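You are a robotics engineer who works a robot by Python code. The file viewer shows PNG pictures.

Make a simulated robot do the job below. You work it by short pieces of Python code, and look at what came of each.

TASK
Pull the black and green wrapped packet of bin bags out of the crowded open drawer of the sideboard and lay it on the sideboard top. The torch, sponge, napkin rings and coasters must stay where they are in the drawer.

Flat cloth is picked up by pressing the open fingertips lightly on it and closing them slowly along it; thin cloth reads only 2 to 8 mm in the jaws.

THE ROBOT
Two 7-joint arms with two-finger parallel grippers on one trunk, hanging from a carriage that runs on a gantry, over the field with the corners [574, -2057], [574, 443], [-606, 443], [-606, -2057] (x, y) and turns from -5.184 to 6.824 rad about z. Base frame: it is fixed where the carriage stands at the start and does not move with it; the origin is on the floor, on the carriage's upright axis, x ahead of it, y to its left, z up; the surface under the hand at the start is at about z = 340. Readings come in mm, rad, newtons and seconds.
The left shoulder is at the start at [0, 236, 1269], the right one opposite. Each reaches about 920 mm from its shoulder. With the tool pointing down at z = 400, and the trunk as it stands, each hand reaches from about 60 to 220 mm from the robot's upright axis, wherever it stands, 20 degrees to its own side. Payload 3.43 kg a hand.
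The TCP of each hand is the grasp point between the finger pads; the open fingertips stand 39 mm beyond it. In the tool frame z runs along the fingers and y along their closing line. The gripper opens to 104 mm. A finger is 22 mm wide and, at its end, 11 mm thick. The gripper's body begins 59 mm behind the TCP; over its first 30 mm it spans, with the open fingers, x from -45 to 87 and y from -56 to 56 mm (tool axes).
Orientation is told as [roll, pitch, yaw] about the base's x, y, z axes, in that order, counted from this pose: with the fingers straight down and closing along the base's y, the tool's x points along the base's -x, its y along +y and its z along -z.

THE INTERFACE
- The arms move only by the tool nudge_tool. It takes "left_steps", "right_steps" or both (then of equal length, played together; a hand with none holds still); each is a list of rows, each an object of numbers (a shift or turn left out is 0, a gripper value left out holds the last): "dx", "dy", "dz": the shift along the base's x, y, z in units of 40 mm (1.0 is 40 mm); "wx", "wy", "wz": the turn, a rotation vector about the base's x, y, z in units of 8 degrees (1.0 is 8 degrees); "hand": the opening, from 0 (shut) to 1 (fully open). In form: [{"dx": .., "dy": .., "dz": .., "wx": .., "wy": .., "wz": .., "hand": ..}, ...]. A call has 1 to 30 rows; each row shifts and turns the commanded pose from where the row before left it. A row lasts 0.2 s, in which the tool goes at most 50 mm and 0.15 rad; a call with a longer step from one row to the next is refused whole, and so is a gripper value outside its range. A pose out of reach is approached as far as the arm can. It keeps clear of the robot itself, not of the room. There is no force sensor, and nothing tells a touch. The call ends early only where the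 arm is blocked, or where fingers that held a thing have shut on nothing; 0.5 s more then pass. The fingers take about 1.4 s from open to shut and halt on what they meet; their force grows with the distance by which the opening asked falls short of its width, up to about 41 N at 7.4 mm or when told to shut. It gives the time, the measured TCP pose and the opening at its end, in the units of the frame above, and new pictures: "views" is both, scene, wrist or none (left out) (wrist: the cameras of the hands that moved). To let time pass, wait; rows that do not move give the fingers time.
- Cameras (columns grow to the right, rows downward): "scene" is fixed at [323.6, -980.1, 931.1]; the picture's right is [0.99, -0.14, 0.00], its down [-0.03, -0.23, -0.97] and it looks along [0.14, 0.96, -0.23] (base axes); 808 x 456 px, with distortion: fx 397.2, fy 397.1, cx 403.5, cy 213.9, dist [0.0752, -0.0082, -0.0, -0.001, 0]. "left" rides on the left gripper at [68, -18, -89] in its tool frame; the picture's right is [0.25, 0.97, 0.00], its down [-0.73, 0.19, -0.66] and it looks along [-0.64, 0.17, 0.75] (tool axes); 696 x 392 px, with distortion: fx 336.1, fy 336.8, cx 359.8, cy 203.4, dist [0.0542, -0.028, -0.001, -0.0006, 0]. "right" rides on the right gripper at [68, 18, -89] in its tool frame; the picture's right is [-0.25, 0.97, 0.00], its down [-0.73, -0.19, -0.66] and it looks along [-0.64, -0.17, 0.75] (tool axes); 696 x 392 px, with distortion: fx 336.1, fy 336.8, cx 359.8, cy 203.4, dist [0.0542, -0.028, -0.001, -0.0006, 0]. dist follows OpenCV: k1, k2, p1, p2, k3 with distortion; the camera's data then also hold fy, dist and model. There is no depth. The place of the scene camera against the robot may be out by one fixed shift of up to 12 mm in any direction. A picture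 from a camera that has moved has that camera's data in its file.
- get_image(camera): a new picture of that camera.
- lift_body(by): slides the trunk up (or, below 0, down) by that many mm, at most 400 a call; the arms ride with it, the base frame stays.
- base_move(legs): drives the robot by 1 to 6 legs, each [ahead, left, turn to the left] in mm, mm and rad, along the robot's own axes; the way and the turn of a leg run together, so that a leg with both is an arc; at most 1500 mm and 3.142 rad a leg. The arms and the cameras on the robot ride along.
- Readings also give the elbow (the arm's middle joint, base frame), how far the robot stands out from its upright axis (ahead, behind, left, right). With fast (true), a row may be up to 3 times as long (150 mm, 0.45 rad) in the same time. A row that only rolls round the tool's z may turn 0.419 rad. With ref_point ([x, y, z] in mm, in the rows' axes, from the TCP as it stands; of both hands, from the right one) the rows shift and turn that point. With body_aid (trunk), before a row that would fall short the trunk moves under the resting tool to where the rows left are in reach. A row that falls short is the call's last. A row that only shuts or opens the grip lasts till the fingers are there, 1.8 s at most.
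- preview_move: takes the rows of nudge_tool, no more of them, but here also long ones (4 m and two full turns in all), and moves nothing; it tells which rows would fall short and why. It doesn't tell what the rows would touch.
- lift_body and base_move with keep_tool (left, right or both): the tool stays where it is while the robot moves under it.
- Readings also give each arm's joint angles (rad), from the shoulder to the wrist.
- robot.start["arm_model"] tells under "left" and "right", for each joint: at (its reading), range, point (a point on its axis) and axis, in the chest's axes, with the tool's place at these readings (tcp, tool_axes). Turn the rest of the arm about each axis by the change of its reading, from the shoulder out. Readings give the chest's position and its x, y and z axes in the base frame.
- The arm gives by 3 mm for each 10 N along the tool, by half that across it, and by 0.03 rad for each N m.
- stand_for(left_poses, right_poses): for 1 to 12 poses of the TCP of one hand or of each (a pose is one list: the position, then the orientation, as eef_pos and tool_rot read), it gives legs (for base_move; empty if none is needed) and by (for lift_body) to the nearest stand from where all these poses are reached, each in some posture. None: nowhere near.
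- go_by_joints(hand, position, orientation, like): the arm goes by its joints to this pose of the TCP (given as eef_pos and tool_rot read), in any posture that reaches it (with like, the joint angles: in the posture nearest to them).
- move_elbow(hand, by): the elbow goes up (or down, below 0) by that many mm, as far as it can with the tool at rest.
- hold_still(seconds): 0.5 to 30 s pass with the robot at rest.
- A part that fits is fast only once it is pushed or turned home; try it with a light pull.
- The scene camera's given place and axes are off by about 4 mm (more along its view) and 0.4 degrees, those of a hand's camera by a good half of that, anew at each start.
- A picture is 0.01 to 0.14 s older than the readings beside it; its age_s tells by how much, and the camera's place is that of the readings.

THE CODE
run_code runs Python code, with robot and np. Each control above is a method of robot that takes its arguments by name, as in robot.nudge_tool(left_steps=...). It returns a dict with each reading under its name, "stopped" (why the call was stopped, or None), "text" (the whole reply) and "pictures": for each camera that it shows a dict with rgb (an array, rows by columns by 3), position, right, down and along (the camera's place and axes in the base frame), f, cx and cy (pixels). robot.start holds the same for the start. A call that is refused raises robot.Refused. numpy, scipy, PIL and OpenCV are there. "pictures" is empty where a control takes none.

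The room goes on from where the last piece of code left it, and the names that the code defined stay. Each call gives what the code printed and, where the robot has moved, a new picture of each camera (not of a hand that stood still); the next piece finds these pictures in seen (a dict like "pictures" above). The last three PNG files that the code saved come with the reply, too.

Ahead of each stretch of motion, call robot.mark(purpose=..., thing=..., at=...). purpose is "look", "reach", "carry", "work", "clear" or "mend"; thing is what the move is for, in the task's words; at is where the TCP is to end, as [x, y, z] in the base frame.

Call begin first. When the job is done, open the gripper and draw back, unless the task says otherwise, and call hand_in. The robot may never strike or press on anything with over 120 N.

Request:
begin()

```text
The code runs in /workdir/runs/start0.
t: 0.0
left_eef_pos: [474.7, 39.5, 1065.4]
left_tool_rot: [0.001, 0.0, 0.0]
left_grip_width: 103.8
left_joint angles: [-0.393, 0.0, 1.511, 0.55, 1.847, 2.861, 2.239]
left_elbow: [151.5, 172.0, 1135.3]
right_eef_pos: [272.3, -297.4, 988.0]
right_tool_rot: [0.0, -0.002, 0.0]
right_grip_width: 104.1
right_joint angles: [0.22, -1.161, 1.419, 1.805, 1.847, 2.861, 1.627]
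right_elbow: [-70.4, -220.5, 1056.6]
trunk travel left (down, up): [-283.0, 357.0]
robot x, y, heading: [0.6, 0.1, 0.001]
stands out: [538.0, 223.0, 328.0, 363.0]
chest position: [1.0, -0.7, 1269.4]
chest axes: [[1.0, 0.0, 0.0], [0.0, 1.0, 0.0], [0.0, 0.0, 1.0]]
at 0 s; pictures: scene, right, left
```

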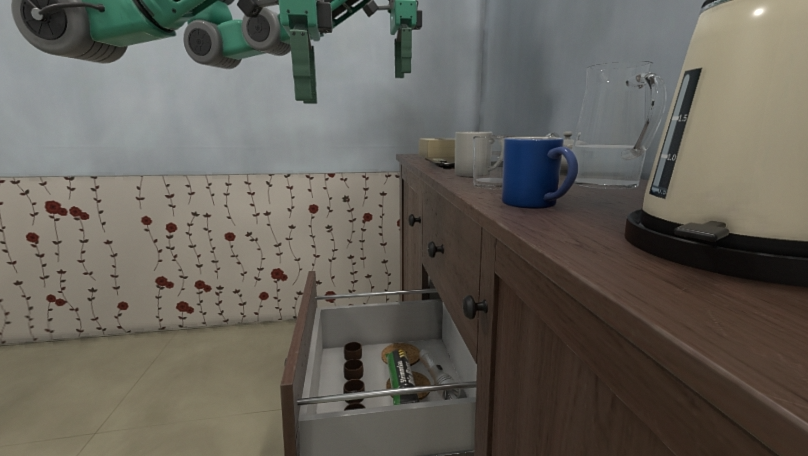

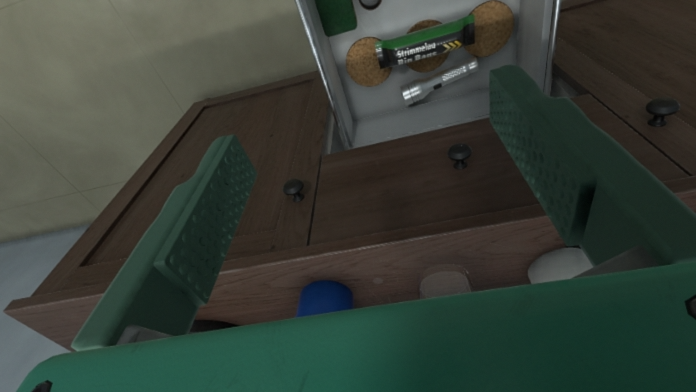

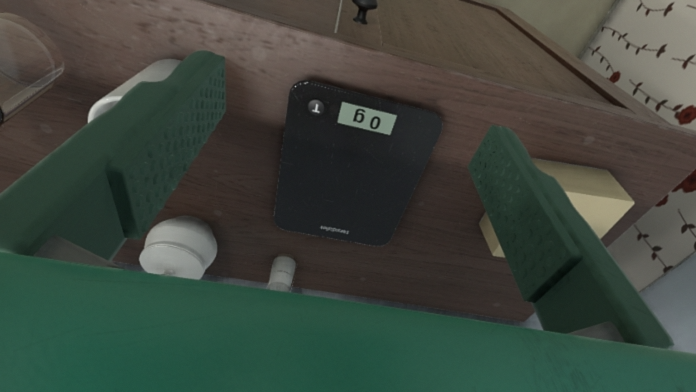

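```python
from PIL import Image
import cv2
s=robot.start
print(s.keys())
for k,v in s.items():
    if k not in('pictures',): print(k,v)
for c,p in s['pictures'].items():
    print(c,{k:v for k,v in p.items() if k!='rgb'})
P0=s['pictures']
def crop(p,box,sc,name):
    im=Image.fromarray(p['rgb']).crop(box)
    im=im.resize((im.width*sc,im.height*sc),Image.BICUBIC); im.save(name)
crop(P0['scene'],(270,260,500,456),5,'a.png')
crop(P0['right'],(290,0,570,170),5,'b.png')
```

```text
dict_keys(['stopped', 'text', 't', 'left_eef_pos', 'left_tool_rot', 'left_grip_width', 'left_joint angles', 'left_elbow', 'right_eef_pos', 'right_tool_rot', 'right_grip_width', 'right_joint angles', 'right_elbow', 'trunk travel left (down, up)', 'robot x, y, heading', 'stands out', 'chest position', 'chest axes', 'pictures', 'arm_model'])
stopped None
text t: 0.0
left_eef_pos: [474.7, 39.5, 1065.4]
left_tool_rot: [0.001, 0.0, 0.0]
left_grip_width: 103.8
left_joint angles: [-0.393, 0.0, 1.511, 0.55, 1.847, 2.861, 2.239]
left_elbow: [151.5, 172.0, 1135.3]
right_eef_pos: [272.3, -297.4, 988.0]
right_tool_rot: [0.0, -0.002, 0.0]
right_grip_width: 104.1
right_joint angles: [0.22, -1.161, 1.419, 1.805, 1.847, 2.861, 1.627]
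right_elbow: [-70.4, -220.5, 1056.6]
trunk travel left (down, up): [-283.0, 357.0]
robot x, y, heading: [0.6, 0.1, 0.001]
stands out: [538.0, 223.0, 328.0, 363.0]
chest position: [1.0, -0.7, 1269.4]
chest axes: [[1.0, 0.0, 0.0], [0.0, 1.0, 0.0], [0.0, 0.0, 1.0]]
t 0.0
left_eef_pos [474.7, 39.5, 1065.4]
left_tool_rot [0.001, 0.0, 0.0]
left_grip_width 103.8
left_joint angles [-0.393, 0.0, 1.511, 0.55, 1.847, 2.861, 2.239]
left_elbow [151.5, 172.0, 1135.3]
right_eef_pos [272.3, -297.4, 988.0]
right_tool_rot [0.0, -0.002, 0.0]
right_grip_width 104.1
right_joint angles [0.22, -1.161, 1.419, 1.805, 1.847, 2.861, 1.627]
right_elbow [-70.4, -220.5, 1056.6]
trunk travel left (down, up) [-283.0, 357.0]
robot x, y, heading [0.6, 0.1, 0.001]
stands out [538.0, 223.0, 328.0, 363.0]
chest position [1.0, -0.7, 1269.4]
chest axes [[1.0, 0.0, 0.0], [0.0, 1.0, 0.0], [0.0, 0.0, 1.0]]
arm_model {'left': {'at': [-0.392, -0.00035, 1.51163, 0.54908, 1.84691, 2.8599, 2.23908], 'range': [[-1.8675, 1.8675], [-1.15192, 2.16421], [-0.45379, 1.65806], [0.03491, 2.56563], [-2.86234, 2.86234], [-2.86234, 2.86234], [-3.00197, 3.00197]], 'point': [[0.0, 235.9, 102.8], [0.0, 235.9, 0.0], [-0.1, 235.9, -161.7], [151.2, 173.4, -133.9], [265.8, 126.0, -110.3], [474.6, 39.7, 10.1], [474.6, 39.7, -59.9]], 'axis': [[0.0, 0.0, 1.0], [-0.3821, -0.9241, 0.0], [-0.3821, -0.9241, 0.0], [-0.3821, -0.9241, 0.0], [-0.8156, 0.3372, -0.4702], [-0.6797, 0.5365, 0.5001], [-0.0001, 0.0, 1.0]], 'slides': [False, False, False, False, False, False, False], 'tcp': [474.7, 39.7, -204.4], 'tool_axes': [[-1.0, 0.0, -0.0001], [0.0, 1.0, 0.0], [0.0001, 0.0, -1.0]]}, 'right': {'at': [0.22026, -1.15995, 1.41825, 1.80397, 1.84726, 2.8599, 1.62717], 'range': [[-1.8675, 1.8675], [-1.15192, 2.16421], [-0.45379, 1.65806], [0.03491, 2.56563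], [-2.86234, 2.86234], [-2.86234, 2.86234], [-3.00197, 3.00197]], 'point': [[0.0, -235.9, 102.8], [0.0, -235.9, 0.0], [-144.7, -203.5, -64.6], [-69.0, -220.5, -211.3], [52.0, -247.6, -187.5], [272.3, -296.9, -66.7], [272.5, -296.9, -136.7]], 'axis': [[0.0, 0.0, -1.0], [-0.2185, -0.9758, 0.0], [-0.2185, -0.9758, 0.0], [-0.2185, -0.9758, 0.0], [0.8604, -0.1926, 0.4719], [0.8656, 0.0484, -0.4984], [0.002, -0.0002, -1.0]], 'slides': [False, False, False, False, False, False, False], 'tcp': [272.8, -296.9, -281.2], 'tool_axes': [[-1.0, 0.0003, -0.002], [0.0003, 1.0, -0.0002], [0.002, -0.0002, -1.0]]}}
scene {'position': array([ 323.6, -980.1,  931.1]), 'right': array([ 0.9896, -0.1441,  0.    ]), 'down': array([-0.0331, -0.2276, -0.9732]), 'along': array([ 0.1402,  0.963 , -0.23  ]), 'f': 397.2, 'cx': 403.5, 'cy': 213.9, 'fy': 397.1, 'dist': array([ 0.0752, -0.0082, -0.    , -0.001 ,  0.    ]), 'model': 'radial', 'age_s': 0.058}
right {'position': array([ 205.1, -279.4, 1076.3]), 'right': array([ 0.2533,  0.9674, -0.001 ]), 'down': array([ 0.7287, -0.1901,  0.658 ]), 'along': array([ 0.6363, -0.1674, -0.753 ]), 'f': 336.1, 'cx': 359.8, 'cy': 203.4, 'fy': 336.8, 'dist': array([ 0.0542, -0.028 , -0.001 , -0.0006,  0.    ]), 'model': 'radial', 'age_s': 0.04}
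left {'position': array([ 407.7,   22.4, 1155.1]), 'right': array([-2.530e-01,  9.675e-01, -3.000e-04]), 'down': array([0.7304, 0.1912, 0.6558]), 'along': array([ 0.6345,  0.1658, -0.755 ]), 'f': 336.1, 'cx': 359.8, 'cy': 203.4, 'fy': 336.8, 'dist': array([ 0.0542, -0.028 , -0.001 , -0.0006,  0.    ]), 'model': 'radial', 'age_s': 0.049}
at 0 s; pictures: a.png, b.png
```

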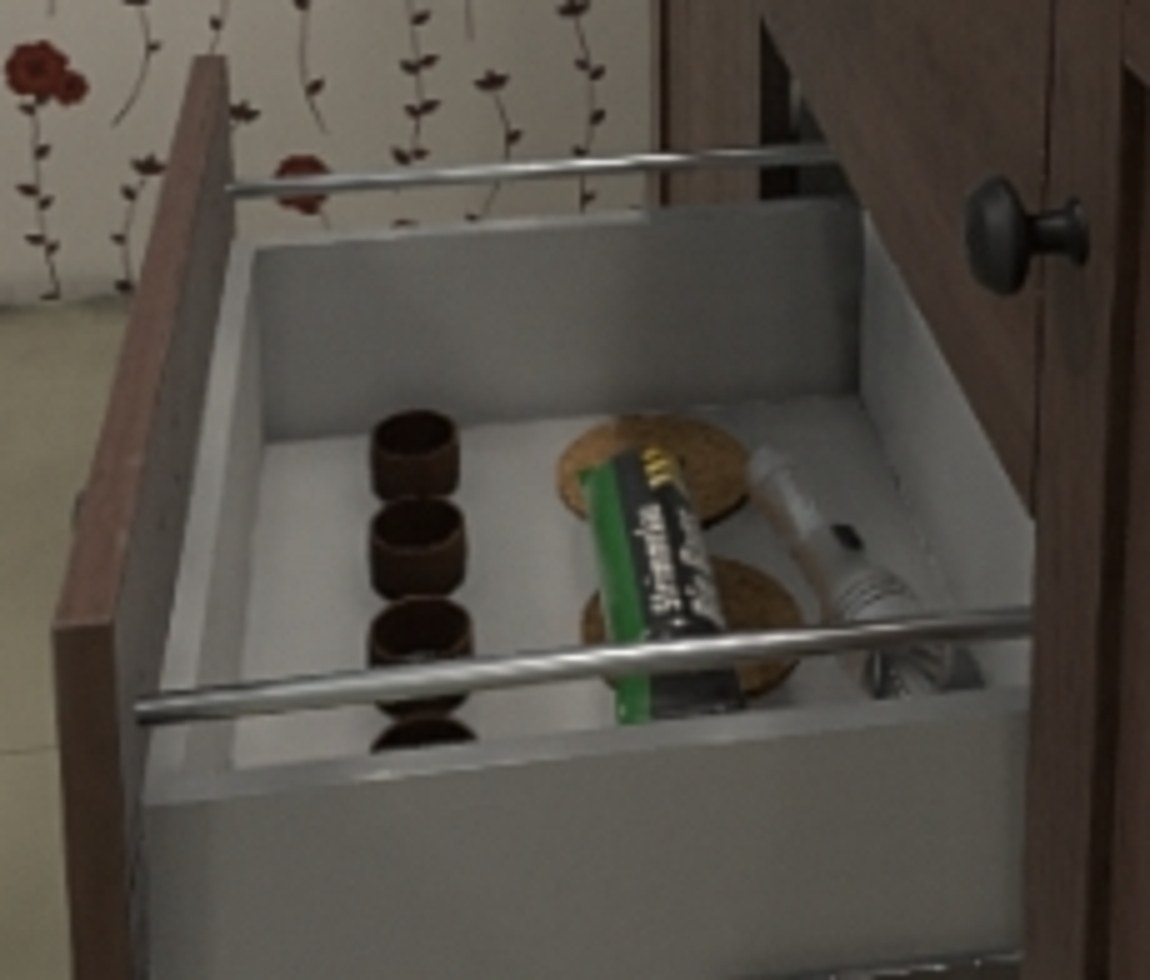

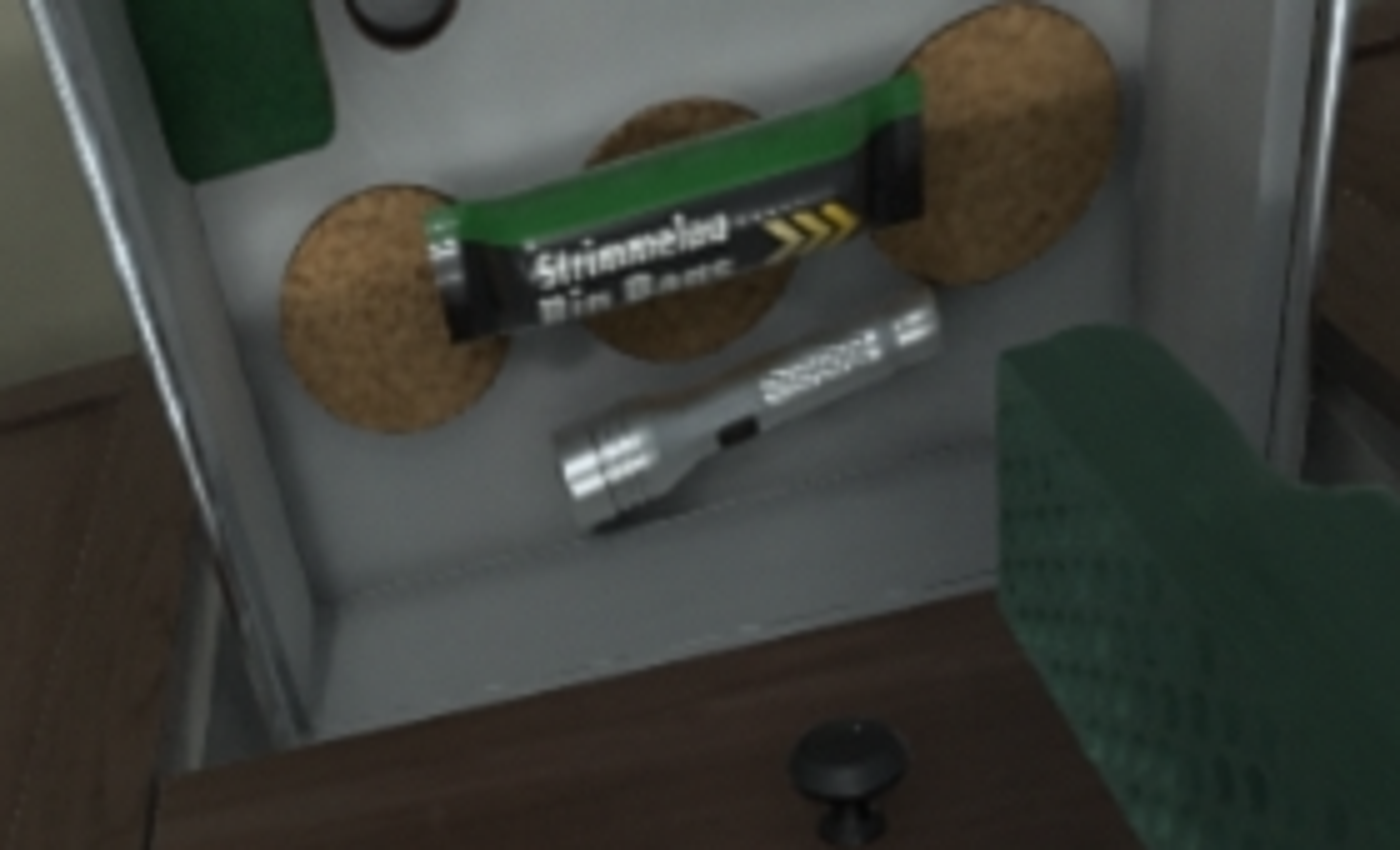

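```python
def ray(p,u,v):
    K=np.array([[p['f'],0,p['cx']],[0,p.get('fy',p['f']),p['cy']],[0,0,1]])
    n=cv2.undistortPoints(np.array([[[u,v]]],float),K,np.array(p['dist'],float))[0,0]
    d=np.array(p['along'])+n[0]*np.array(p['right'])+n[1]*np.array(p['down'])
    return np.array(p['position'],float),d/np.linalg.norm(d)
def tri(*obs):
    A=np.zeros((3,3));b=np.zeros(3);R=[]
    for p,u,v in obs:
        o,d=ray(p,u,v);M=np.eye(3)-np.outer(d,d);A+=M;b+=M@o;R.append((o,M))
    x=np.linalg.solve(A,b)
    return x.round(1),[round(float(np.linalg.norm(M@(x-o))),1) for o,M in R]
def onp(p,u,v,val,ax=2):
    o,d=ray(p,u,v);return (o+d*(val-o[ax])/d[ax]).round(1)
def proj(p,X):
    X=np.atleast_2d(np.array(X,float))-p['position']
    C=np.stack([X@p['right'],X@p['down'],X@p['along']],1)
    K=np.array([[p['f'],0,p['cx']],[0,p.get('fy',p['f']),p['cy']],[0,0,1]])
    return cv2.projectPoints(C,np.zeros(3),np.zeros(3),K,np.array(p['dist'],float))[0][:,0]
S,R,L=P0['scene'],P0['right'],P0['left']
a=lambda u,v:(S,270+u/5-.4,260+v/5-.4)
b=lambda u,v:(R,290+u/5-.4,v/5-.4)
print('switch',tri(a(846,537),b(738,432)))
print('far coaster',tri(a(655,472),b(992,143)))
print('mid coaster',tri(a(692,628),b(686,228)))
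print('far green corner',tri(a(582,470),b(915,70)))
print('S',tri(a(662,605),b(545,268)))
print('a',tri(a(650,510),b(718,228)))
print('chev',tri(a(658,468),b(815,228)))
print('knob',tri((S,433,249),(R,459.5,151)))
print('knob2',tri((S,470,307),(R,293,187)))
crop(S,(380,40,700,260),4,'a.png')
crop(R,(0,100,696,392),2,'b.png')
crop(L,(0,0,696,392),2,'c.png')
```

```text
switch (array([ 518.1, -195.2,  384.4]), [0.7, 0.7])
far coaster (array([445.1, -85. , 353.4]), [1.6, 1.6])
mid coaster (array([ 445.5, -202.9,  351.2]), [1.7, 1.7])
far green corner (array([ 404.6, -119. ,  379.6]), [1.9, 1.9])
S (array([ 425.3, -262.1,  407.9]), [0.1, 0.1])
a (array([ 428.6, -197.6,  408.1]), [0.4, 0.4])
chev (array([ 437.7, -162.8,  406.2]), [0.4, 0.4])
knob (array([ 495.2, -208.6,  667.6]), [3.4, 3.4])
knob2 (array([ 495.9, -463.5,  664. ]), [1.2, 1.2])
at 0 s; pictures: a.png, b.png, c.png
```

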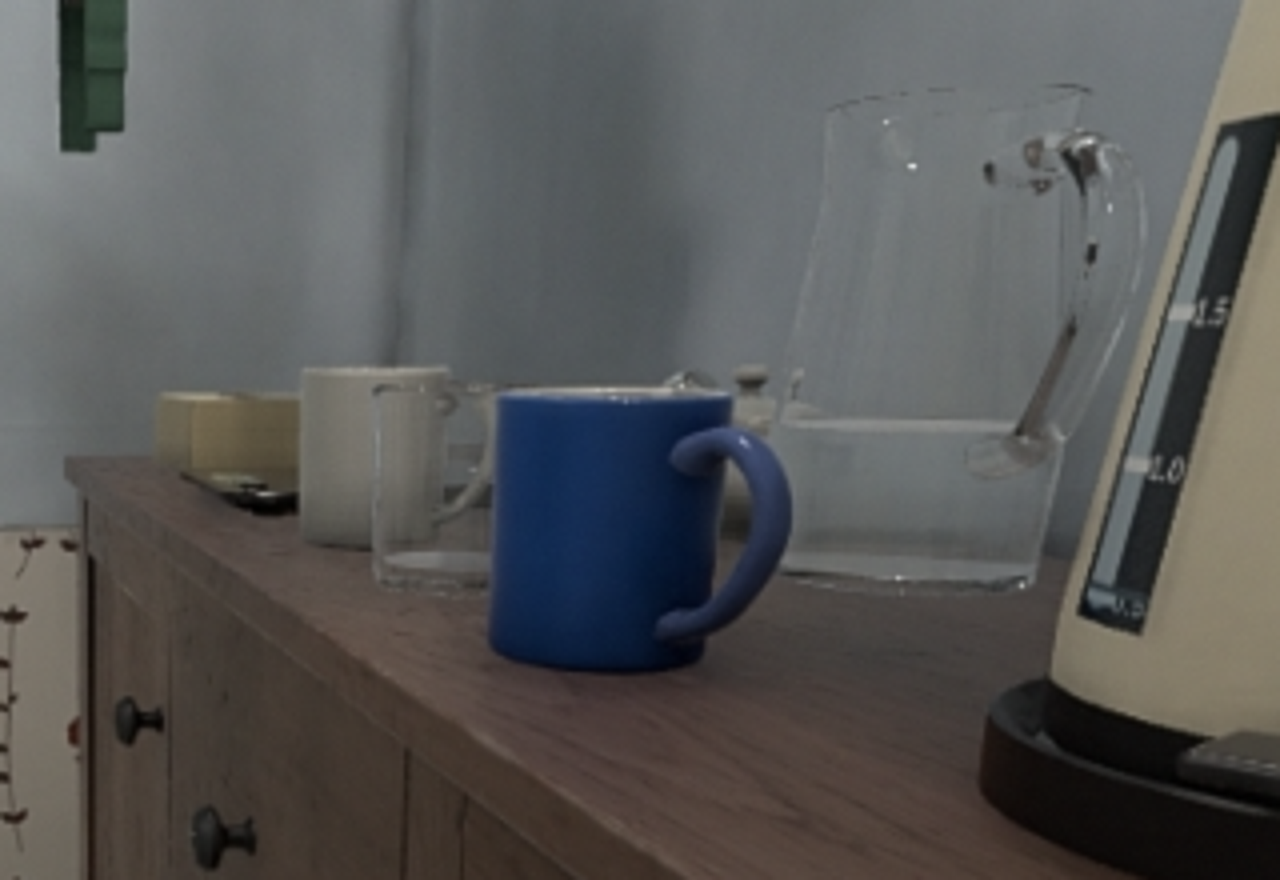

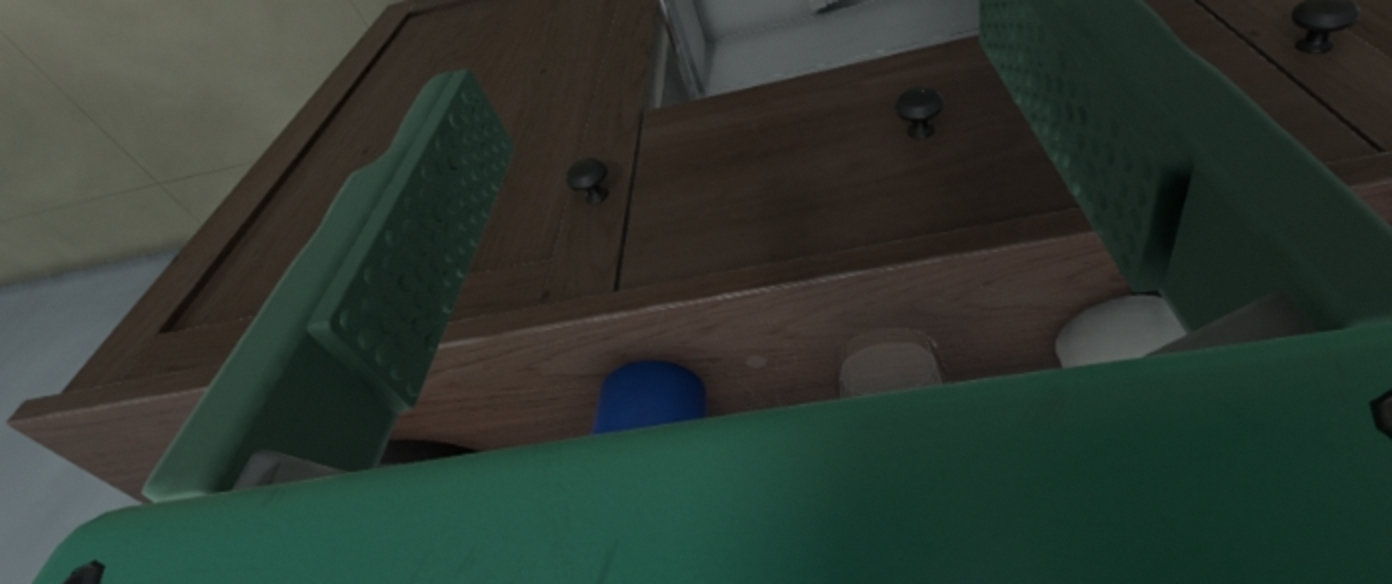

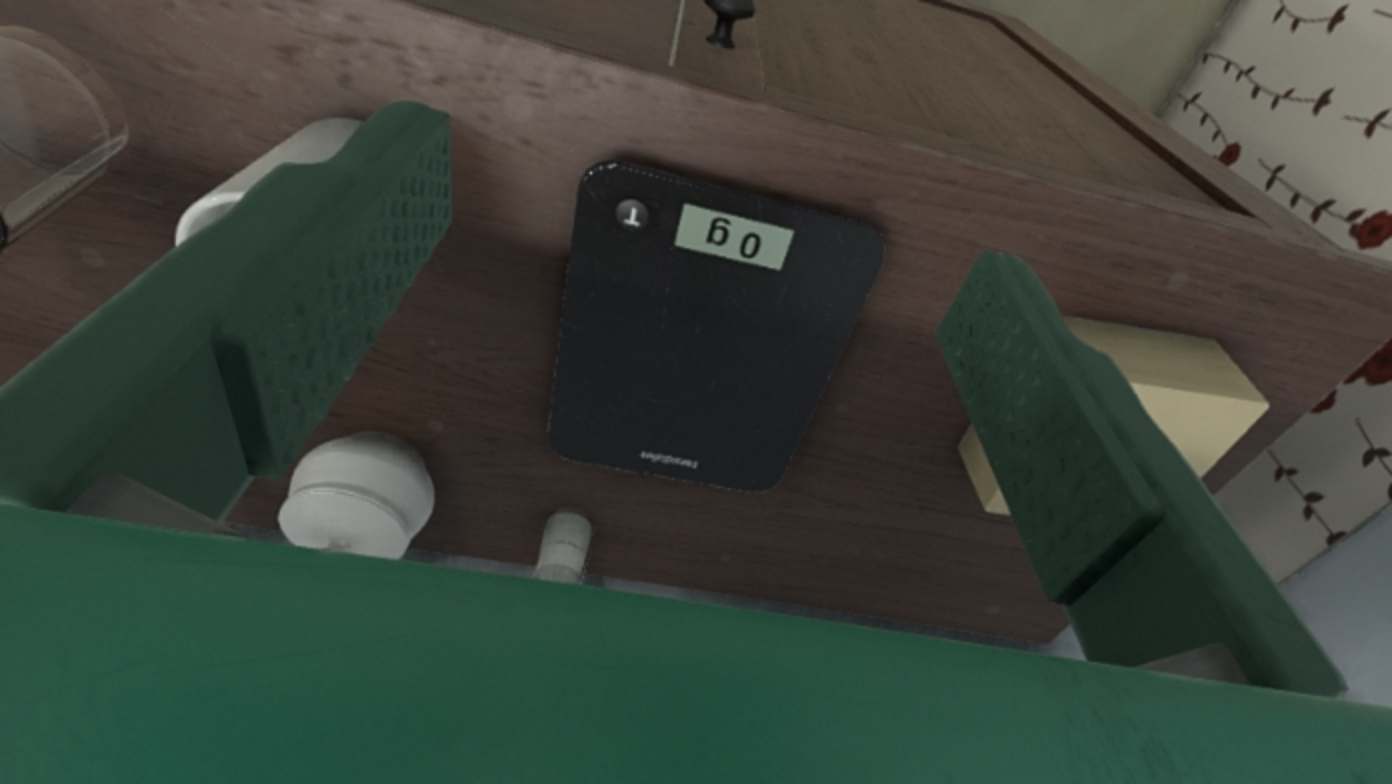

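```python
for z in (840,850,860,870):
    print(z,[onp(R,u,v,z)[:2] for u,v in[(5,310),(220,272.5),(545,216)]],[onp(L,u,v,z)[:2] for u,v in[(205,2),(450,70),(690,128)]],[onp(S,u,v,z)[:2] for u,v in[(396.5,154.5),(380+450/4,40+725/4),(380+640/4,40+850/4)]])
```

```text
840 [array([ 464.3, -805.7]), array([ 464.8, -510.1]), array([ 464.8, -165.3])] [array([496.8, -83.2]), array([495.3, 130.7]), array([489.6, 391.5])] [array([461. ,  95.2]), array([ 456.1, -639.7]), array([ 457. , -729.1])]
850 [array([ 453.4, -783.4]), array([ 453.8, -500.4]), array([ 453.8, -170.2])] [array([494. , -79.8]), array([492.5, 127.3]), array([487. , 379.8])] [array([446. , -22.8]), array([ 441.6, -677. ]), array([ 442.4, -756.7])]
860 [array([ 442.4, -761.2]), array([ 442.8, -490.6]), array([ 442.8, -175. ])] [array([491.1, -76.5]), array([489.8, 123.9]), array([484.4, 368.1])] [array([ 430.9, -140.8]), array([ 427. , -714.4]), array([ 427.8, -784.2])]
870 [array([ 431.4, -738.9]), array([ 431.9, -480.8]), array([ 431.8, -179.8])] [array([488.3, -73.1]), array([487. , 120.4]), array([481.8, 356.3])] [array([ 415.8, -258.9]), array([ 412.5, -751.8]), array([ 413.1, -811.8])]
at 0 s; pictures: none, as the robot has not moved
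```

```python
def rect(p,z,xr,yr,sc=1.0,grid=50):
    xs=np.arange(xr[1],xr[0],-1/sc); ys=np.arange(yr[1],yr[0],-1/sc)
    X,Y=np.meshgrid(xs,ys,indexing='ij')
    W=np.stack([X.ravel(),Y.ravel(),np.full(X.size,z)],1)
    uv=proj(p,W)
    D=W-p['position']; dep=D@p['along']; r=np.hypot(D@p['right'],D@p['down'])/np.maximum(dep,1e-3)
    uv[(dep<5)|(r>1.35)]=-10
    uv=uv.reshape(*X.shape,2).astype(np.float32)
    im=cv2.remap(p['rgb'],uv[...,0],uv[...,1],cv2.INTER_CUBIC)
    im=np.clip(255*(im/255.)**0.7,0,255).astype(np.uint8).copy()
    ov=im.copy()
    for x in range(int(np.ceil(xr[0]/grid)*grid),xr[1],grid):
        r_=int((xr[1]-x)*sc); cv2.line(ov,(0,r_),(im.shape[1],r_),(0,255,255),1); 
    for y in range(int(np.ceil(yr[0]/grid)*grid),yr[1],grid):
        c=int((yr[1]-y)*sc); cv2.line(ov,(c,0),(c,im.shape[0]),(0,255,255),1)
    im=cv2.addWeighted(im,.75,ov,.25,0)
    for x in range(int(np.ceil(xr[0]/grid)*grid),xr[1],grid):
        cv2.putText(im,str(x),(2,int((xr[1]-x)*sc)),0,.4,(255,255,0),1)
    for y in range(int(np.ceil(yr[0]/grid)*grid),yr[1],grid):
        cv2.putText(im,str(y),(int((yr[1]-y)*sc),12),0,.4,(255,255,0),1)
    return im
Image.fromarray(np.vstack([rect(p,805,(450,950),(-950,500)) for p in (S,R,L)])).save('a.png')
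Image.fromarray(rect(R,348,(200,620),(-480,50),2.5)).save('b.png')
Image.fromarray(rect(R,380,(300,560),(-380,-50),4,20)).save('c.png')
```

```text
at 0 s; pictures: a.png, b.png, c.png
```

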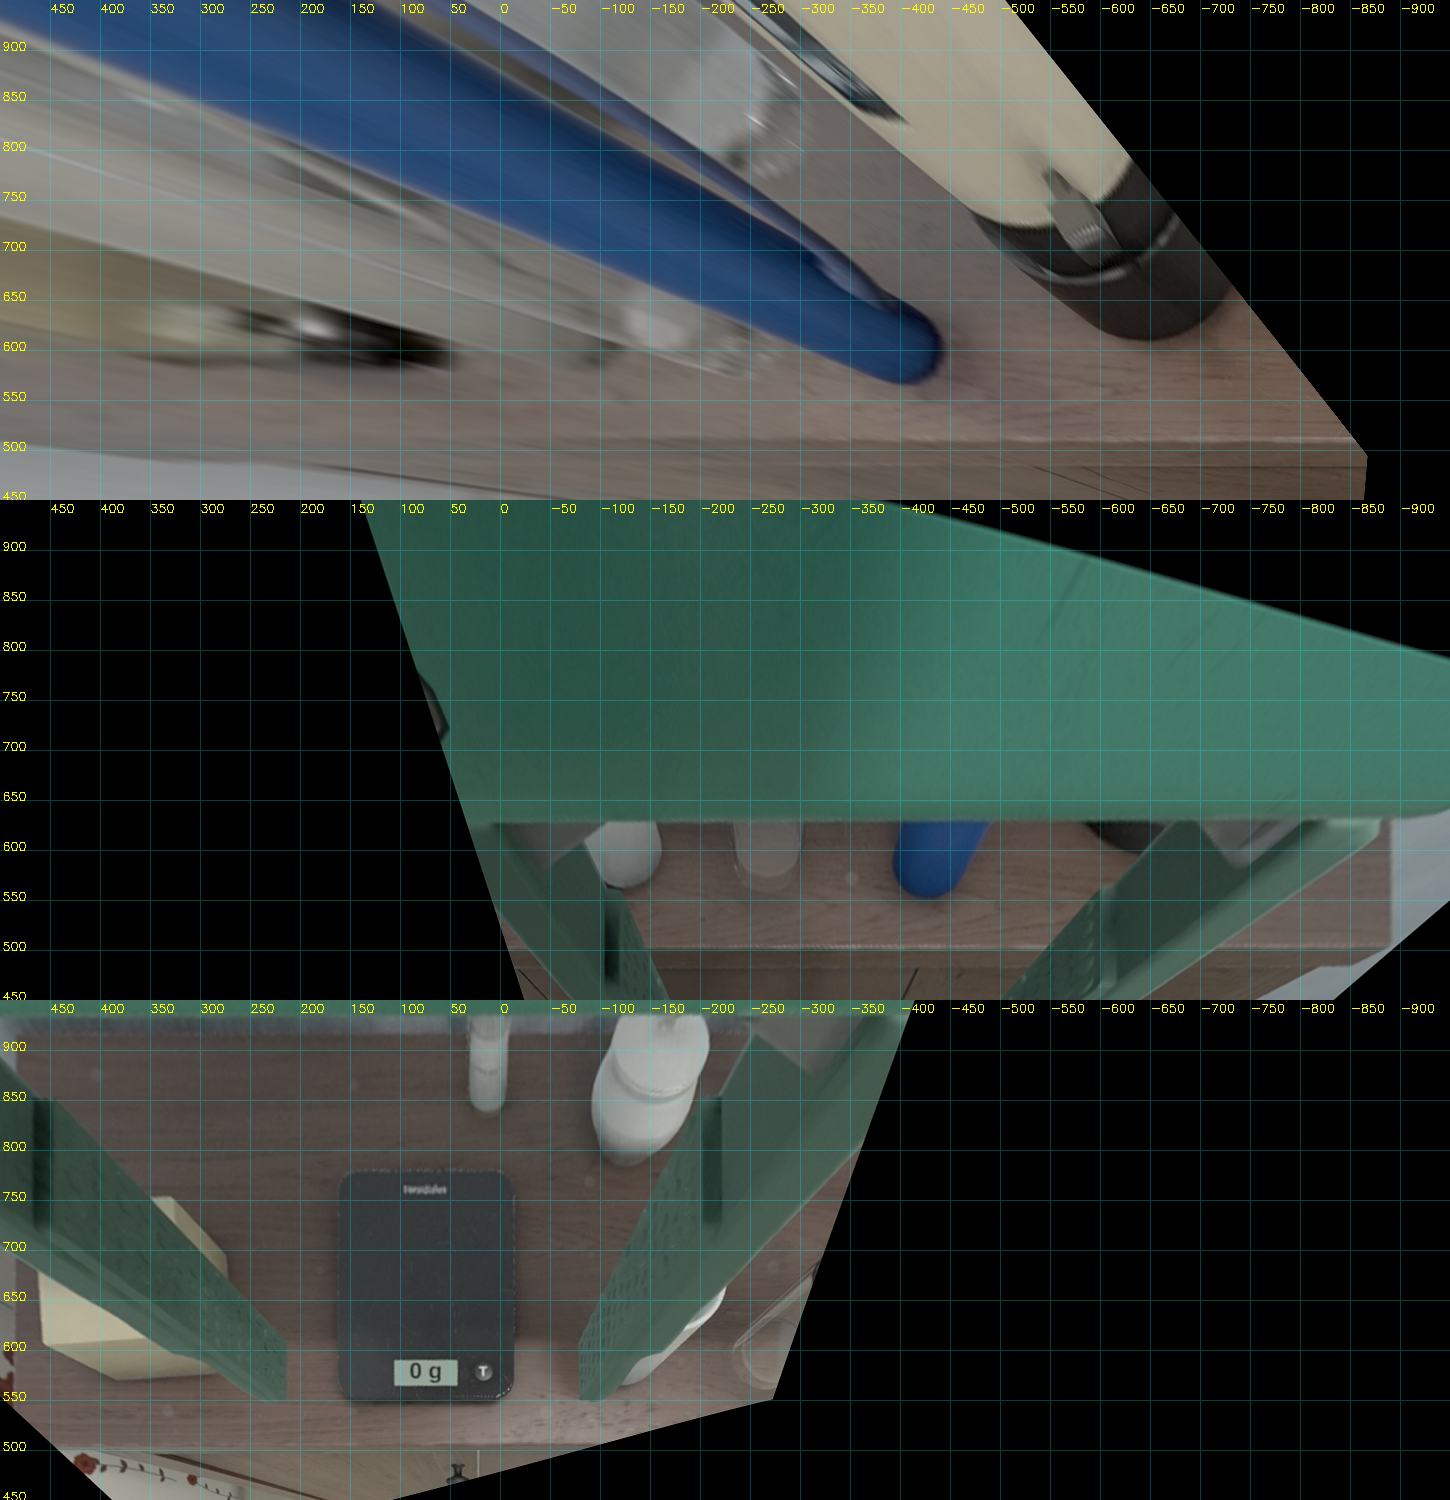

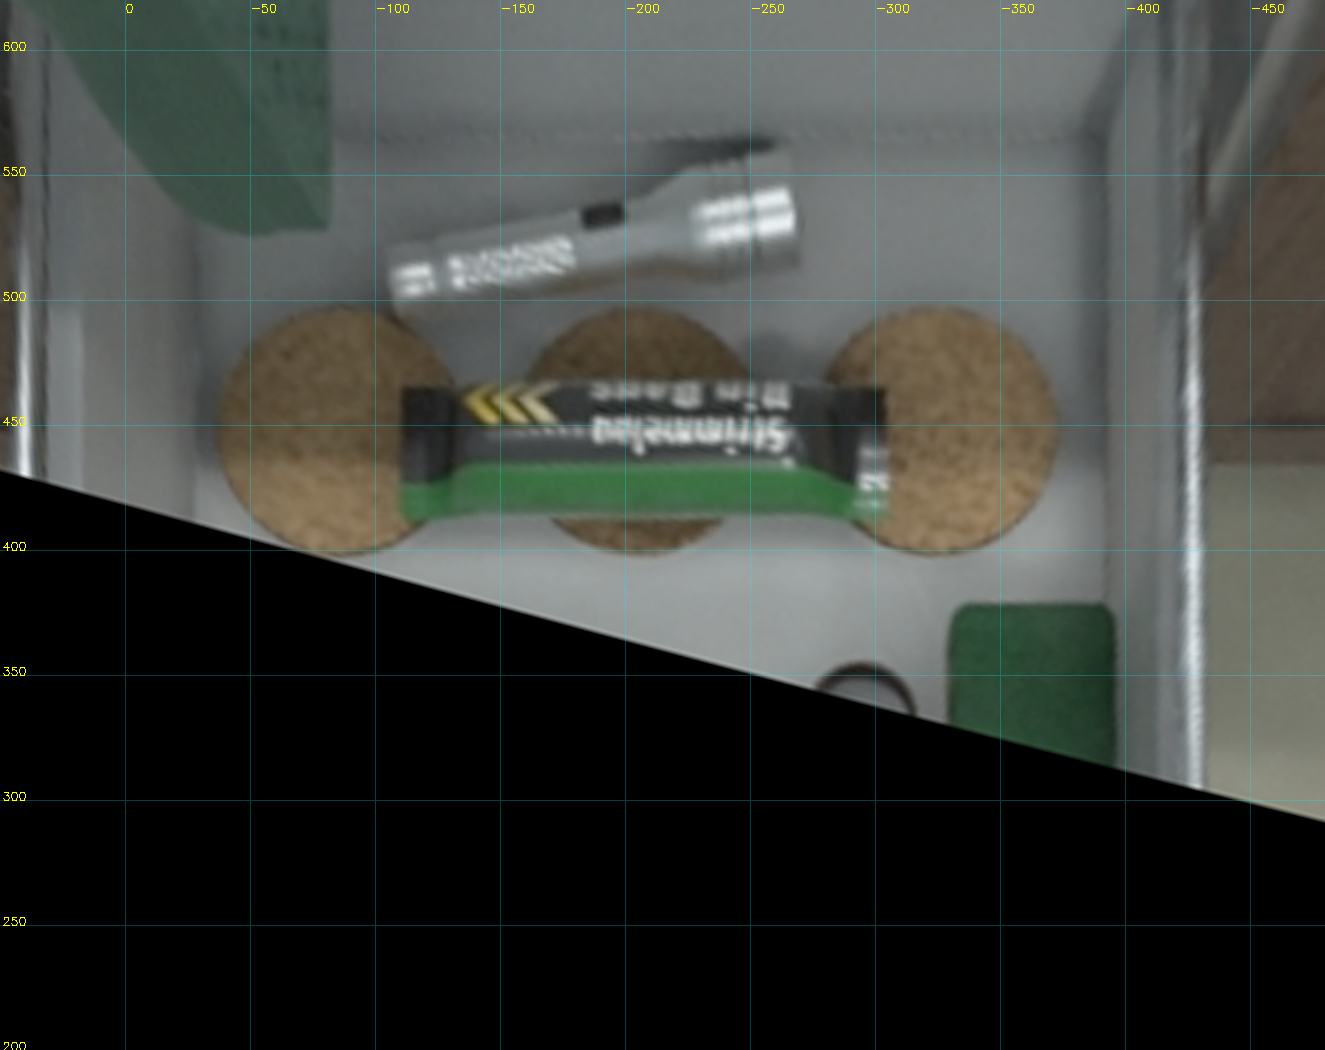

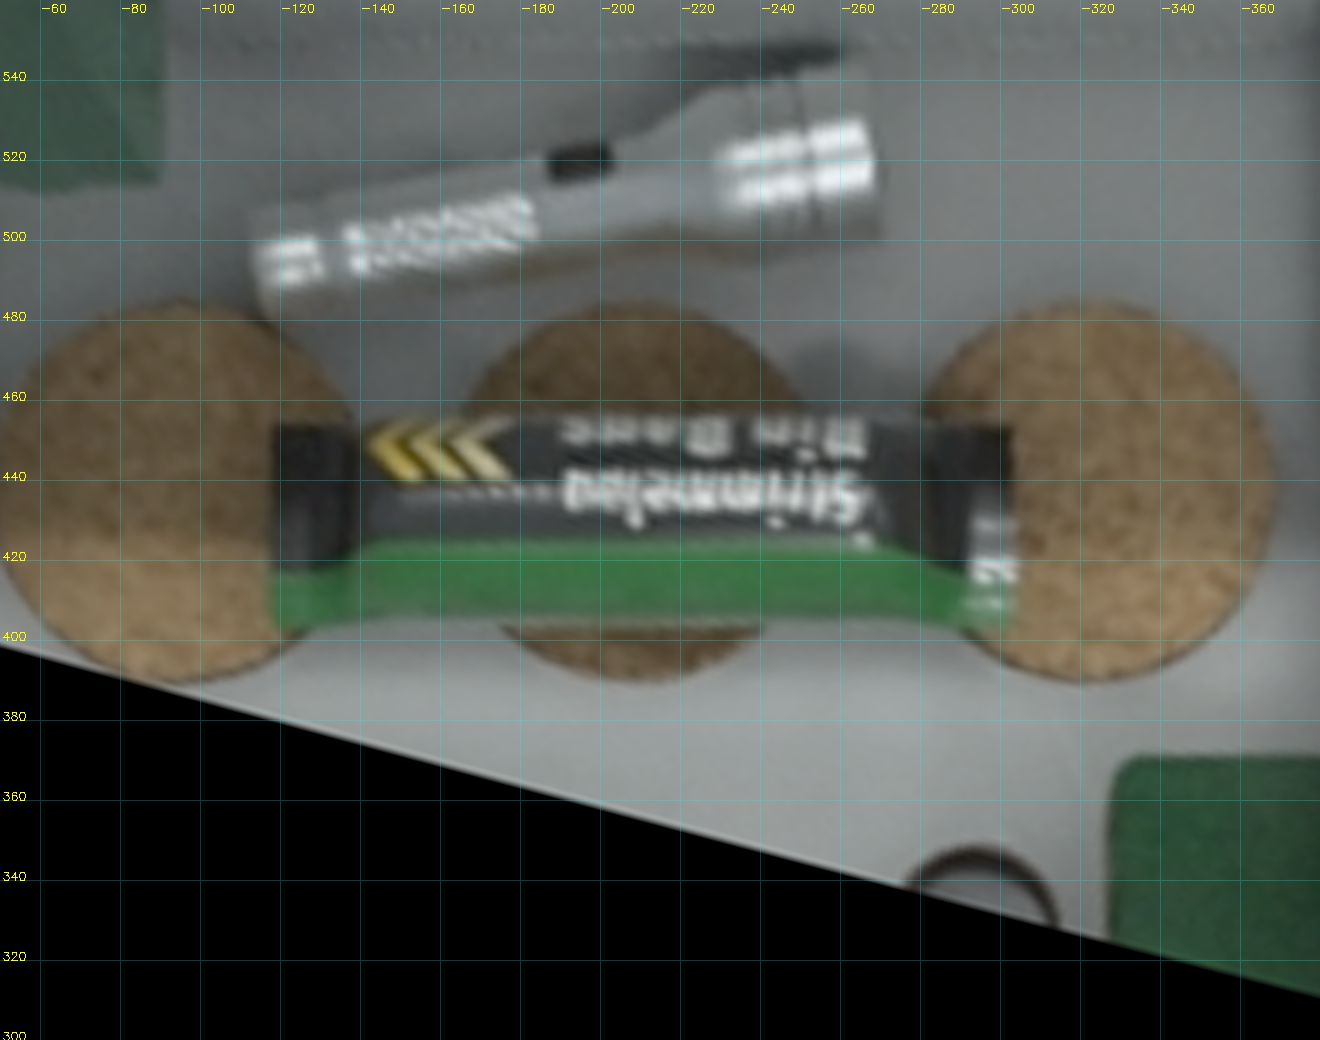

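```python
from scipy.spatial.transform import Rotation as Rot, Slerp
print('front panel near top',onp(*a(57,625),-412,1),onp(*a(112,625),-412,1),'far',onp(*a(195,57),-5,1),onp(*a(225,57),-5,1))
print('rail near',onp(*a(140,710),-392,1),onp(*a(1025,620),-392,1),'far',onp(*a(230,190),-25,1))
print('far wall top',onp(*a(258,250),-30,1),'floor',onp(*a(265,442),-30,1),onp(*a(860,395),-30,1))
R0=np.diag([-1.,1,-1])
def rpy2R(r): return Rot.from_euler('xyz',r)
def ori(yaw,tilt): return Rot.from_euler('y',-tilt,degrees=True)*Rot.from_euler('z',yaw,degrees=True)
for yaw in (90,-90):
    o=ori(yaw,11); print(o.as_matrix()@R0, o.as_euler('xyz'))
    print(robot.stand_for(right_poses=[[425,-210,395]+list(o.as_euler('xyz'))])['text'])
    rv=o.as_rotvec(degrees=True)/8
    d=(np.array([385,-210,620])-s['right_eef_pos'])/40
    print(robot.preview_move(right_steps=[dict(dx=d[0],dy=d[1],dz=d[2],wx=rv[0],wy=rv[1],wz=rv[2]),dict(dx=1,dz=-225/40)])['text'])
for yaw in (0,np.pi):
    print(robot.stand_for(right_poses=[[640,210,850,0,0,yaw],[640,210,950,0,0,yaw]])['text'])
crop(S,(0,0,440,130),3,'a.png')
```

```text
front panel near top [ 215.9 -412.   531.8] [ 232.1 -412.   529.8] far [223.1  -5.  558. ] [237.8  -5.  557.1]
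rail near [ 236.1 -392.   484.1] [ 533.9 -392.   484.1] far [238.8 -25.  493.8]
far wall top [251.6 -30.  462.5] floor [251.1 -30.  355.6] [566.1 -30.  354.3]
[[-1.66533454e-16 -9.81627183e-01  1.90808995e-01]
 [-1.00000000e+00  1.66533454e-16  0.00000000e+00]
 [-2.77555756e-17 -1.90808995e-01 -9.81627183e-01]] [-0.19198622  0.          1.57079633]
legs: [[75.0, 0.0, 0.0]]
by: -200.0
right hand would fall short: row 2 (row 2: joint 3, 5 at its end (1 is at the shoulder); short by 109.0 mm and 0.017 rad; the last pose is in reach with the trunk moved by -150.0 mm; with body_aid the robot looks for a place from which the rows are in reach)
[[-1.66533454e-16  9.81627183e-01  1.90808995e-01]
 [ 1.00000000e+00  1.66533454e-16  0.00000000e+00]
 [-2.77555756e-17  1.90808995e-01 -9.81627183e-01]] [ 0.19198622  0.         -1.57079633]
legs: [[75.0, 0.0, 0.0]]
by: -200.0
right hand would fall short: row 1, 2 (row 1: joint 7 at its end (1 is at the shoulder); short by 208.0 mm and 0.838 rad; the last pose is in reach with the trunk moved by -150.0 mm; with body_aid the robot looks for a place from which the rows are in reach)
legs: [[150.0, 300.0, 0.0]]
by: 0.0
legs: [[150.0, 300.0, 0.0]]
by: 0.0
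at 0 s; pictures: scene, a.png
```

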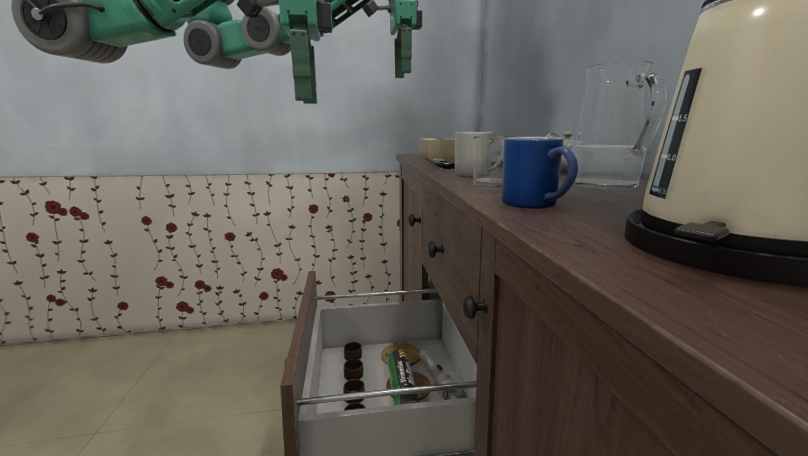

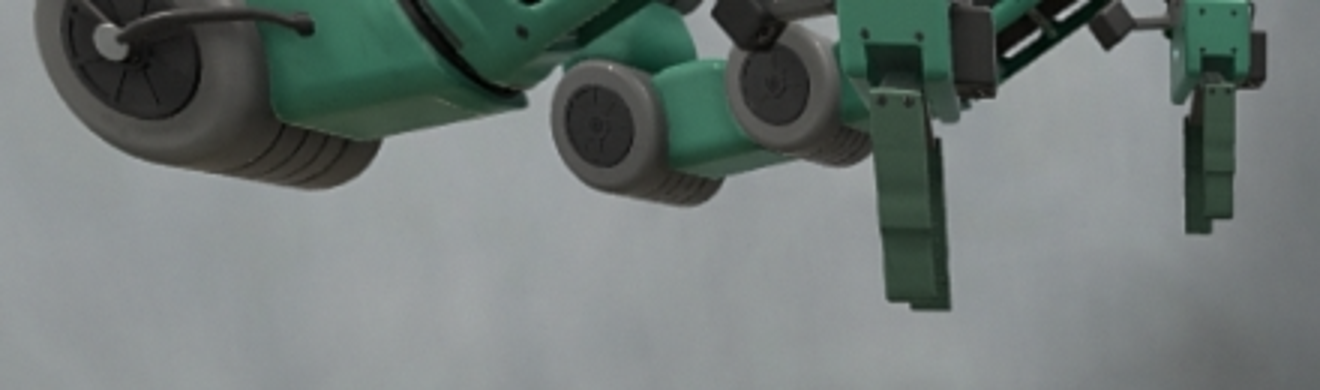

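```python
from scipy.optimize import least_squares
AM=s['arm_model']['right']
def fk(q,chest):
    Rm=np.eye(3);t=np.zeros(3);pts=[]
    for i in range(7):
        p=np.array(AM['point'][i]);ax=np.array(AM['axis'][i])
        pts.append(Rm@p+t+chest)
        Ri=Rot.from_rotvec(ax/np.linalg.norm(ax)*(q[i]-AM['at'][i])).as_matrix()
        t=Rm@(p-Ri@p)+t;Rm=Rm@Ri
    return Rm@np.array(AM['tcp'])+t+chest,Rm@np.array(AM['tool_axes']).T,np.array(pts)
rg=np.array(AM['range'])
def ik(pos,o,chest,q0):
    Rt=o.as_matrix()@R0
    def f(q):
        p,Rm,_=fk(q,chest)
        return np.r_[p-pos,300*Rot.from_matrix(Rm@Rt.T).as_rotvec(),3*(q-q0)]
    r=least_squares(f,np.clip(q0,rg[:,0]+1e-4,rg[:,1]-1e-4),bounds=(rg[:,0],rg[:,1]))
    return r.x,np.linalg.norm(r.fun[:6])
def sim(way,q):
    for (p0,o0,c0),(p1,o1,c1) in zip(way[:-1],way[1:]):
        sl=Slerp([0,1],Rot.concatenate([o0,o1]));em=0
        for t in np.linspace(0,1,9)[1:]:
            c=np.array(c0)*(1-t)+np.array(c1)*t
            q,e=ik(np.array(p0)*(1-t)+np.array(p1)*t,sl(t),c,q);em=max(em,e)
        pts=fk(q,c)[2]
        print(p1,q.round(2),'err',round(em,1),'elbow',pts[3].round(),'wrist',pts[5].round())
    return q
def oz(y): return Rot.from_euler('z',y,degrees=True)
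q0=np.array(s['right_joint angles'])
for dz in (-160,-190):
  for endyaw in (90,-90):
    print(dz,endyaw)
    c=[0,0,1269+dz]
    sim([([272,-297,988+dz],ori(0,0),c),([385,-210,600],ori(90,11),c),([425,-210,395],ori(90,11),c),([385,-210,600],ori(90,11),c),([380,-210,780],ori(90,11),c),([380,-210,970],ori(90,11),[0,0,1269]),([480,90,970],ori(90,11),[100,300,1269]),([660,210,930],oz(endyaw)*ori(90,11),[100,300,1269]),([660,210,850],oz(endyaw)*ori(90,11),[100,300,1269])],q0)
```

```text
-160 90
[385, -210, 600] [-0.08 -0.63  0.78  1.48  2.59  1.73  1.11] err 0.0 elbow [ -33. -238.  824.] wrist [ 344. -210.  811.]
[425, -210, 395] [-0.07 -0.1   0.36  0.87  2.83  1.09  1.35] err 0.0 elbow [  61. -232.  801.] wrist [ 384. -210.  606.]
[385, -210, 600] [-0.07 -0.62  0.78  1.48  2.59  1.74  1.11] err 0.0 elbow [ -33. -238.  824.] wrist [ 344. -210.  811.]
[380, -210, 780] [-0.08 -0.77  1.17  1.62  2.27  2.32  0.79] err 0.0 elbow [ -15. -237.  859.] wrist [ 339. -210.  991.]
[380, -210, 970] [-0.08 -0.79  1.27  1.6   2.2   2.42  0.71] err 0.0 elbow [  -7. -236. 1029.] wrist [ 339. -210. 1181.]
[480, 90, 970] [-0.08 -0.79  1.27  1.6   2.2   2.42  0.71] err 0.0 elbow [  93.   64. 1029.] wrist [ 439.   90. 1181.]
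[660, 210, 930] [-0.19  0.19  1.01  0.61  2.55  2.22 -0.56] err 0.0 elbow [ 292.  100. 1086.] wrist [ 660.  169. 1141.]
[660, 210, 850] [-0.19  0.2   0.85  0.61  2.67  1.99 -0.46] err 0.0 elbow [ 288.   99. 1063.] wrist [ 660.  169. 1061.]
-160 -90
[385, -210, 600] [-0.08 -0.63  0.78  1.48  2.59  1.73  1.11] err 0.0 elbow [ -33. -238.  824.] wrist [ 344. -210.  811.]
[425, -210, 395] [-0.07 -0.1   0.36  0.87  2.83  1.09  1.35] err 0.0 elbow [  61. -232.  801.] wrist [ 384. -210.  606.]
[385, -210, 600] [-0.07 -0.62  0.78  1.48  2.59  1.74  1.11] err 0.0 elbow [ -33. -238.  824.] wrist [ 344. -210.  811.]
[380, -210, 780] [-0.08 -0.77  1.17  1.62  2.27  2.32  0.79] err 0.0 elbow [ -15. -237.  859.] wrist [ 339. -210.  991.]
[380, -210, 970] [-0.08 -0.79  1.27  1.6   2.2   2.42  0.71] err 0.0 elbow [  -7. -236. 1029.] wrist [ 339. -210. 1181.]
[480, 90, 970] [-0.08 -0.79  1.27  1.6   2.2   2.42  0.71] err 0.0 elbow [  93.   64. 1029.] wrist [ 439.   90. 1181.]
[660, 210, 930] [-0.32  0.39  0.62  0.85  1.97  2.49  2.43] err 0.0 elbow [ 308.  133. 1066.] wrist [ 660.  251. 1141.]
[660, 210, 850] [-0.32  0.42  0.44  0.86  2.17  2.22  2.64] err 0.0 elbow [ 301.  131. 1043.] wrist [ 660.  251. 1061.]
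-190 90
[385, -210, 600] [-0.08 -0.66  0.84  1.52  2.55  1.82  1.07] err 0.0 elbow [ -33. -238.  799.] wrist [ 344. -210.  811.]
[425, -210, 395] [-0.07 -0.19  0.44  0.96  2.8   1.2   1.32] err 0.0 elbow [  45. -233.  773.] wrist [ 384. -210.  606.]
[385, -210, 600] [-0.08 -0.66  0.84  1.52  2.55  1.83  1.07] err 0.0 elbow [ -33. -238.  799.] wrist [ 344. -210.  811.]
[380, -210, 780] [-0.08 -0.8   1.28  1.6   2.2   2.42  0.72] err 0.0 elbow [  -7. -237.  840.] wrist [ 339. -210.  991.]
[380, -210, 970] [-0.08 -0.8   1.28  1.6   2.2   2.42  0.72] err 0.0 elbow [  -7. -237. 1030.] wrist [ 339. -210. 1181.]
[480, 90, 970] [-0.08 -0.8   1.28  1.6   2.2   2.42  0.72] err 0.0 elbow [  93.   63. 1030.] wrist [ 439.   90. 1181.]
[660, 210, 930] [-0.19  0.19  1.02  0.6   2.55  2.21 -0.56] err 0.0 elbow [ 292.  100. 1088.] wrist [ 660.  169. 1141.]
[660, 210, 850] [-0.19  0.2   0.86  0.6   2.67  1.99 -0.46] err 0.0 elbow [ 288.   99. 1064.] wrist [ 660.  169. 1061.]
-190 -90
[385, -210, 600] [-0.08 -0.66  0.84  1.52  2.55  1.82  1.07] err 0.0 elbow [ -33. -238.  799.] wrist [ 344. -210.  811.]
[425, -210, 395] [-0.07 -0.19  0.44  0.96  2.8   1.2   1.32] err 0.0 elbow [  45. -233.  773.] wrist [ 384. -210.  606.]
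[385, -210, 600] [-0.08 -0.66  0.84  1.52  2.55  1.83  1.07] err 0.0 elbow [ -33. -238.  799.] wrist [ 344. -210.  811.]
[380, -210, 780] [-0.08 -0.8   1.28  1.6   2.2   2.42  0.72] err 0.0 elbow [  -7. -237.  840.] wrist [ 339. -210.  991.]
[380, -210, 970] [-0.08 -0.8   1.28  1.6   2.2   2.42  0.72] err 0.0 elbow [  -7. -237. 1030.] wrist [ 339. -210. 1181.]
[480, 90, 970] [-0.08 -0.8   1.28  1.6   2.2   2.42  0.72] err 0.0 elbow [  93.   63. 1030.] wrist [ 439.   90. 1181.]
[660, 210, 930] [-0.32  0.39  0.64  0.84  1.98  2.48  2.43] err 0.0 elbow [ 308.  133. 1067.] wrist [ 660.  251. 1141.]
[660, 210, 850] [-0.32  0.41  0.45  0.85  2.17  2.21  2.65] err 0.0 elbow [ 301.  131. 1044.] wrist [ 660.  251. 1061.]
at 0 s; pictures: none, as the robot has not moved
```

```python
from scipy.interpolate import CubicSpline
def rows_from(ps,os_,hands=None):
    rows=[]
    for i in range(1,len(ps)):
        d=(ps[i]-ps[i-1])/40; w=(os_[i]*os_[i-1].inv()).as_rotvec(degrees=True)/8
        r=dict(zip(('dx','dy','dz','wx','wy','wz'),map(float,np.r_[d,w])))
        if hands is not None and hands[i] is not None: r['hand']=float(hands[i])
        rows.append(r)
    return rows
def ease(n,k=3):
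    v=np.minimum(1,np.minimum(np.arange(1,n+1),np.arange(n,0,-1))/k); return np.r_[0,np.cumsum(v)/v.sum()].clip(0,1)
def bez(cp,u):
    from math import comb
    cp=np.array(cp,float);m=len(cp)-1;t=np.linspace(0,1,400)
    c=sum(comb(m,i)*np.outer((1-t)**(m-i)*t**i,cp[i]) for i in range(m+1))
    l=np.r_[0,np.cumsum(np.linalg.norm(np.diff(c,axis=0),axis=1))];l/=l[-1]
    return np.stack([np.interp(u,l,c[:,j]) for j in range(3)],1)
def path(r,cp,o1,n,hand=None,rot=(0,1),k=3):
    u=ease(n,k);ps=bez([r['right_eef_pos']]+list(cp),u)
    sl=Slerp([0,1],Rot.concatenate([rpy2R(r['right_tool_rot']),o1]))
    os_=[sl(float(np.clip((x-rot[0])/(rot[1]-rot[0]),0,1))) for x in u]
    return rows_from(ps,os_,None if hand is None else [hand]*(n+1))
robot.mark(purpose='reach',thing='packet of bin bags',at=[425,-210,397])
r=robot.lift_body(by=-180);print(r['text'])
rows=path(r,[[375,-212,660],[401,-210,520]],ori(90,11),16,hand=0.78,rot=(0,.85))
pv=robot.preview_move(right_steps=rows);print(pv['text'])
if not r['stopped'] and 'would fall short' not in pv['text']:
    r=robot.nudge_tool(right_steps=rows);print(r['text'])
```

```text
t: 2.8
left_eef_pos: [474.4, 40.9, 885.4]
left_tool_rot: [0.001, 0.0, 0.0]
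left_grip_width: 103.8
left_joint angles: [-0.391, -0.007, 1.484, 0.585, 1.845, 2.862, 2.238]
left_elbow: [156.8, 173.4, 954.4]
right_eef_pos: [272.7, -296.7, 808.9]
right_tool_rot: [0.0, -0.002, 0.0]
right_grip_width: 104.1
right_joint angles: [0.22, -1.129, 1.375, 1.817, 1.847, 2.861, 1.625]
right_elbow: [-70.2, -222.9, 875.2]
trunk travel left (down, up): [-103.0, 537.0]
robot x, y, heading: [0.6, 0.1, 0.001]
stands out: [538.0, 222.0, 329.0, 363.0]
chest position: [-0.5, -0.3, 1094.5]
chest axes: [[1.0, 0.0, -0.0001], [0.0, 1.0, 0.0], [0.0001, 0.0, 1.0]]
every row is in reach
t: 6.5
left_eef_pos: [474.4, 40.8, 885.0]
left_tool_rot: [0.001, 0.0, 0.0]
left_grip_width: 103.8
left_joint angles: [-0.391, -0.007, 1.48, 0.588, 1.843, 2.864, 2.236]
left_elbow: [151.8, 171.6, 955.2]
right_eef_pos: [400.7, -210.0, 519.4]
right_tool_rot: [-0.189, 0.002, 1.573]
right_grip_width: 80.5
right_joint angles: [-0.072, -0.436, 0.559, 1.384, 2.665, 1.566, 1.182]
right_elbow: [-10.7, -235.4, 792.4]
right joints allow a turn about the tool's z of: [1.745, -4.189]
trunk travel left (down, up): [-108.0, 532.0]
robot x, y, heading: [0.6, 0.1, 0.001]
stands out: [538.0, 141.0, 328.0, 312.0]
chest position: [-0.4, -0.3, 1094.5]
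chest axes: [[1.0, 0.0, 0.0], [0.0, 1.0, 0.0], [0.0, 0.0, 1.0]]
at 7 s; pictures: scene, right, left
```

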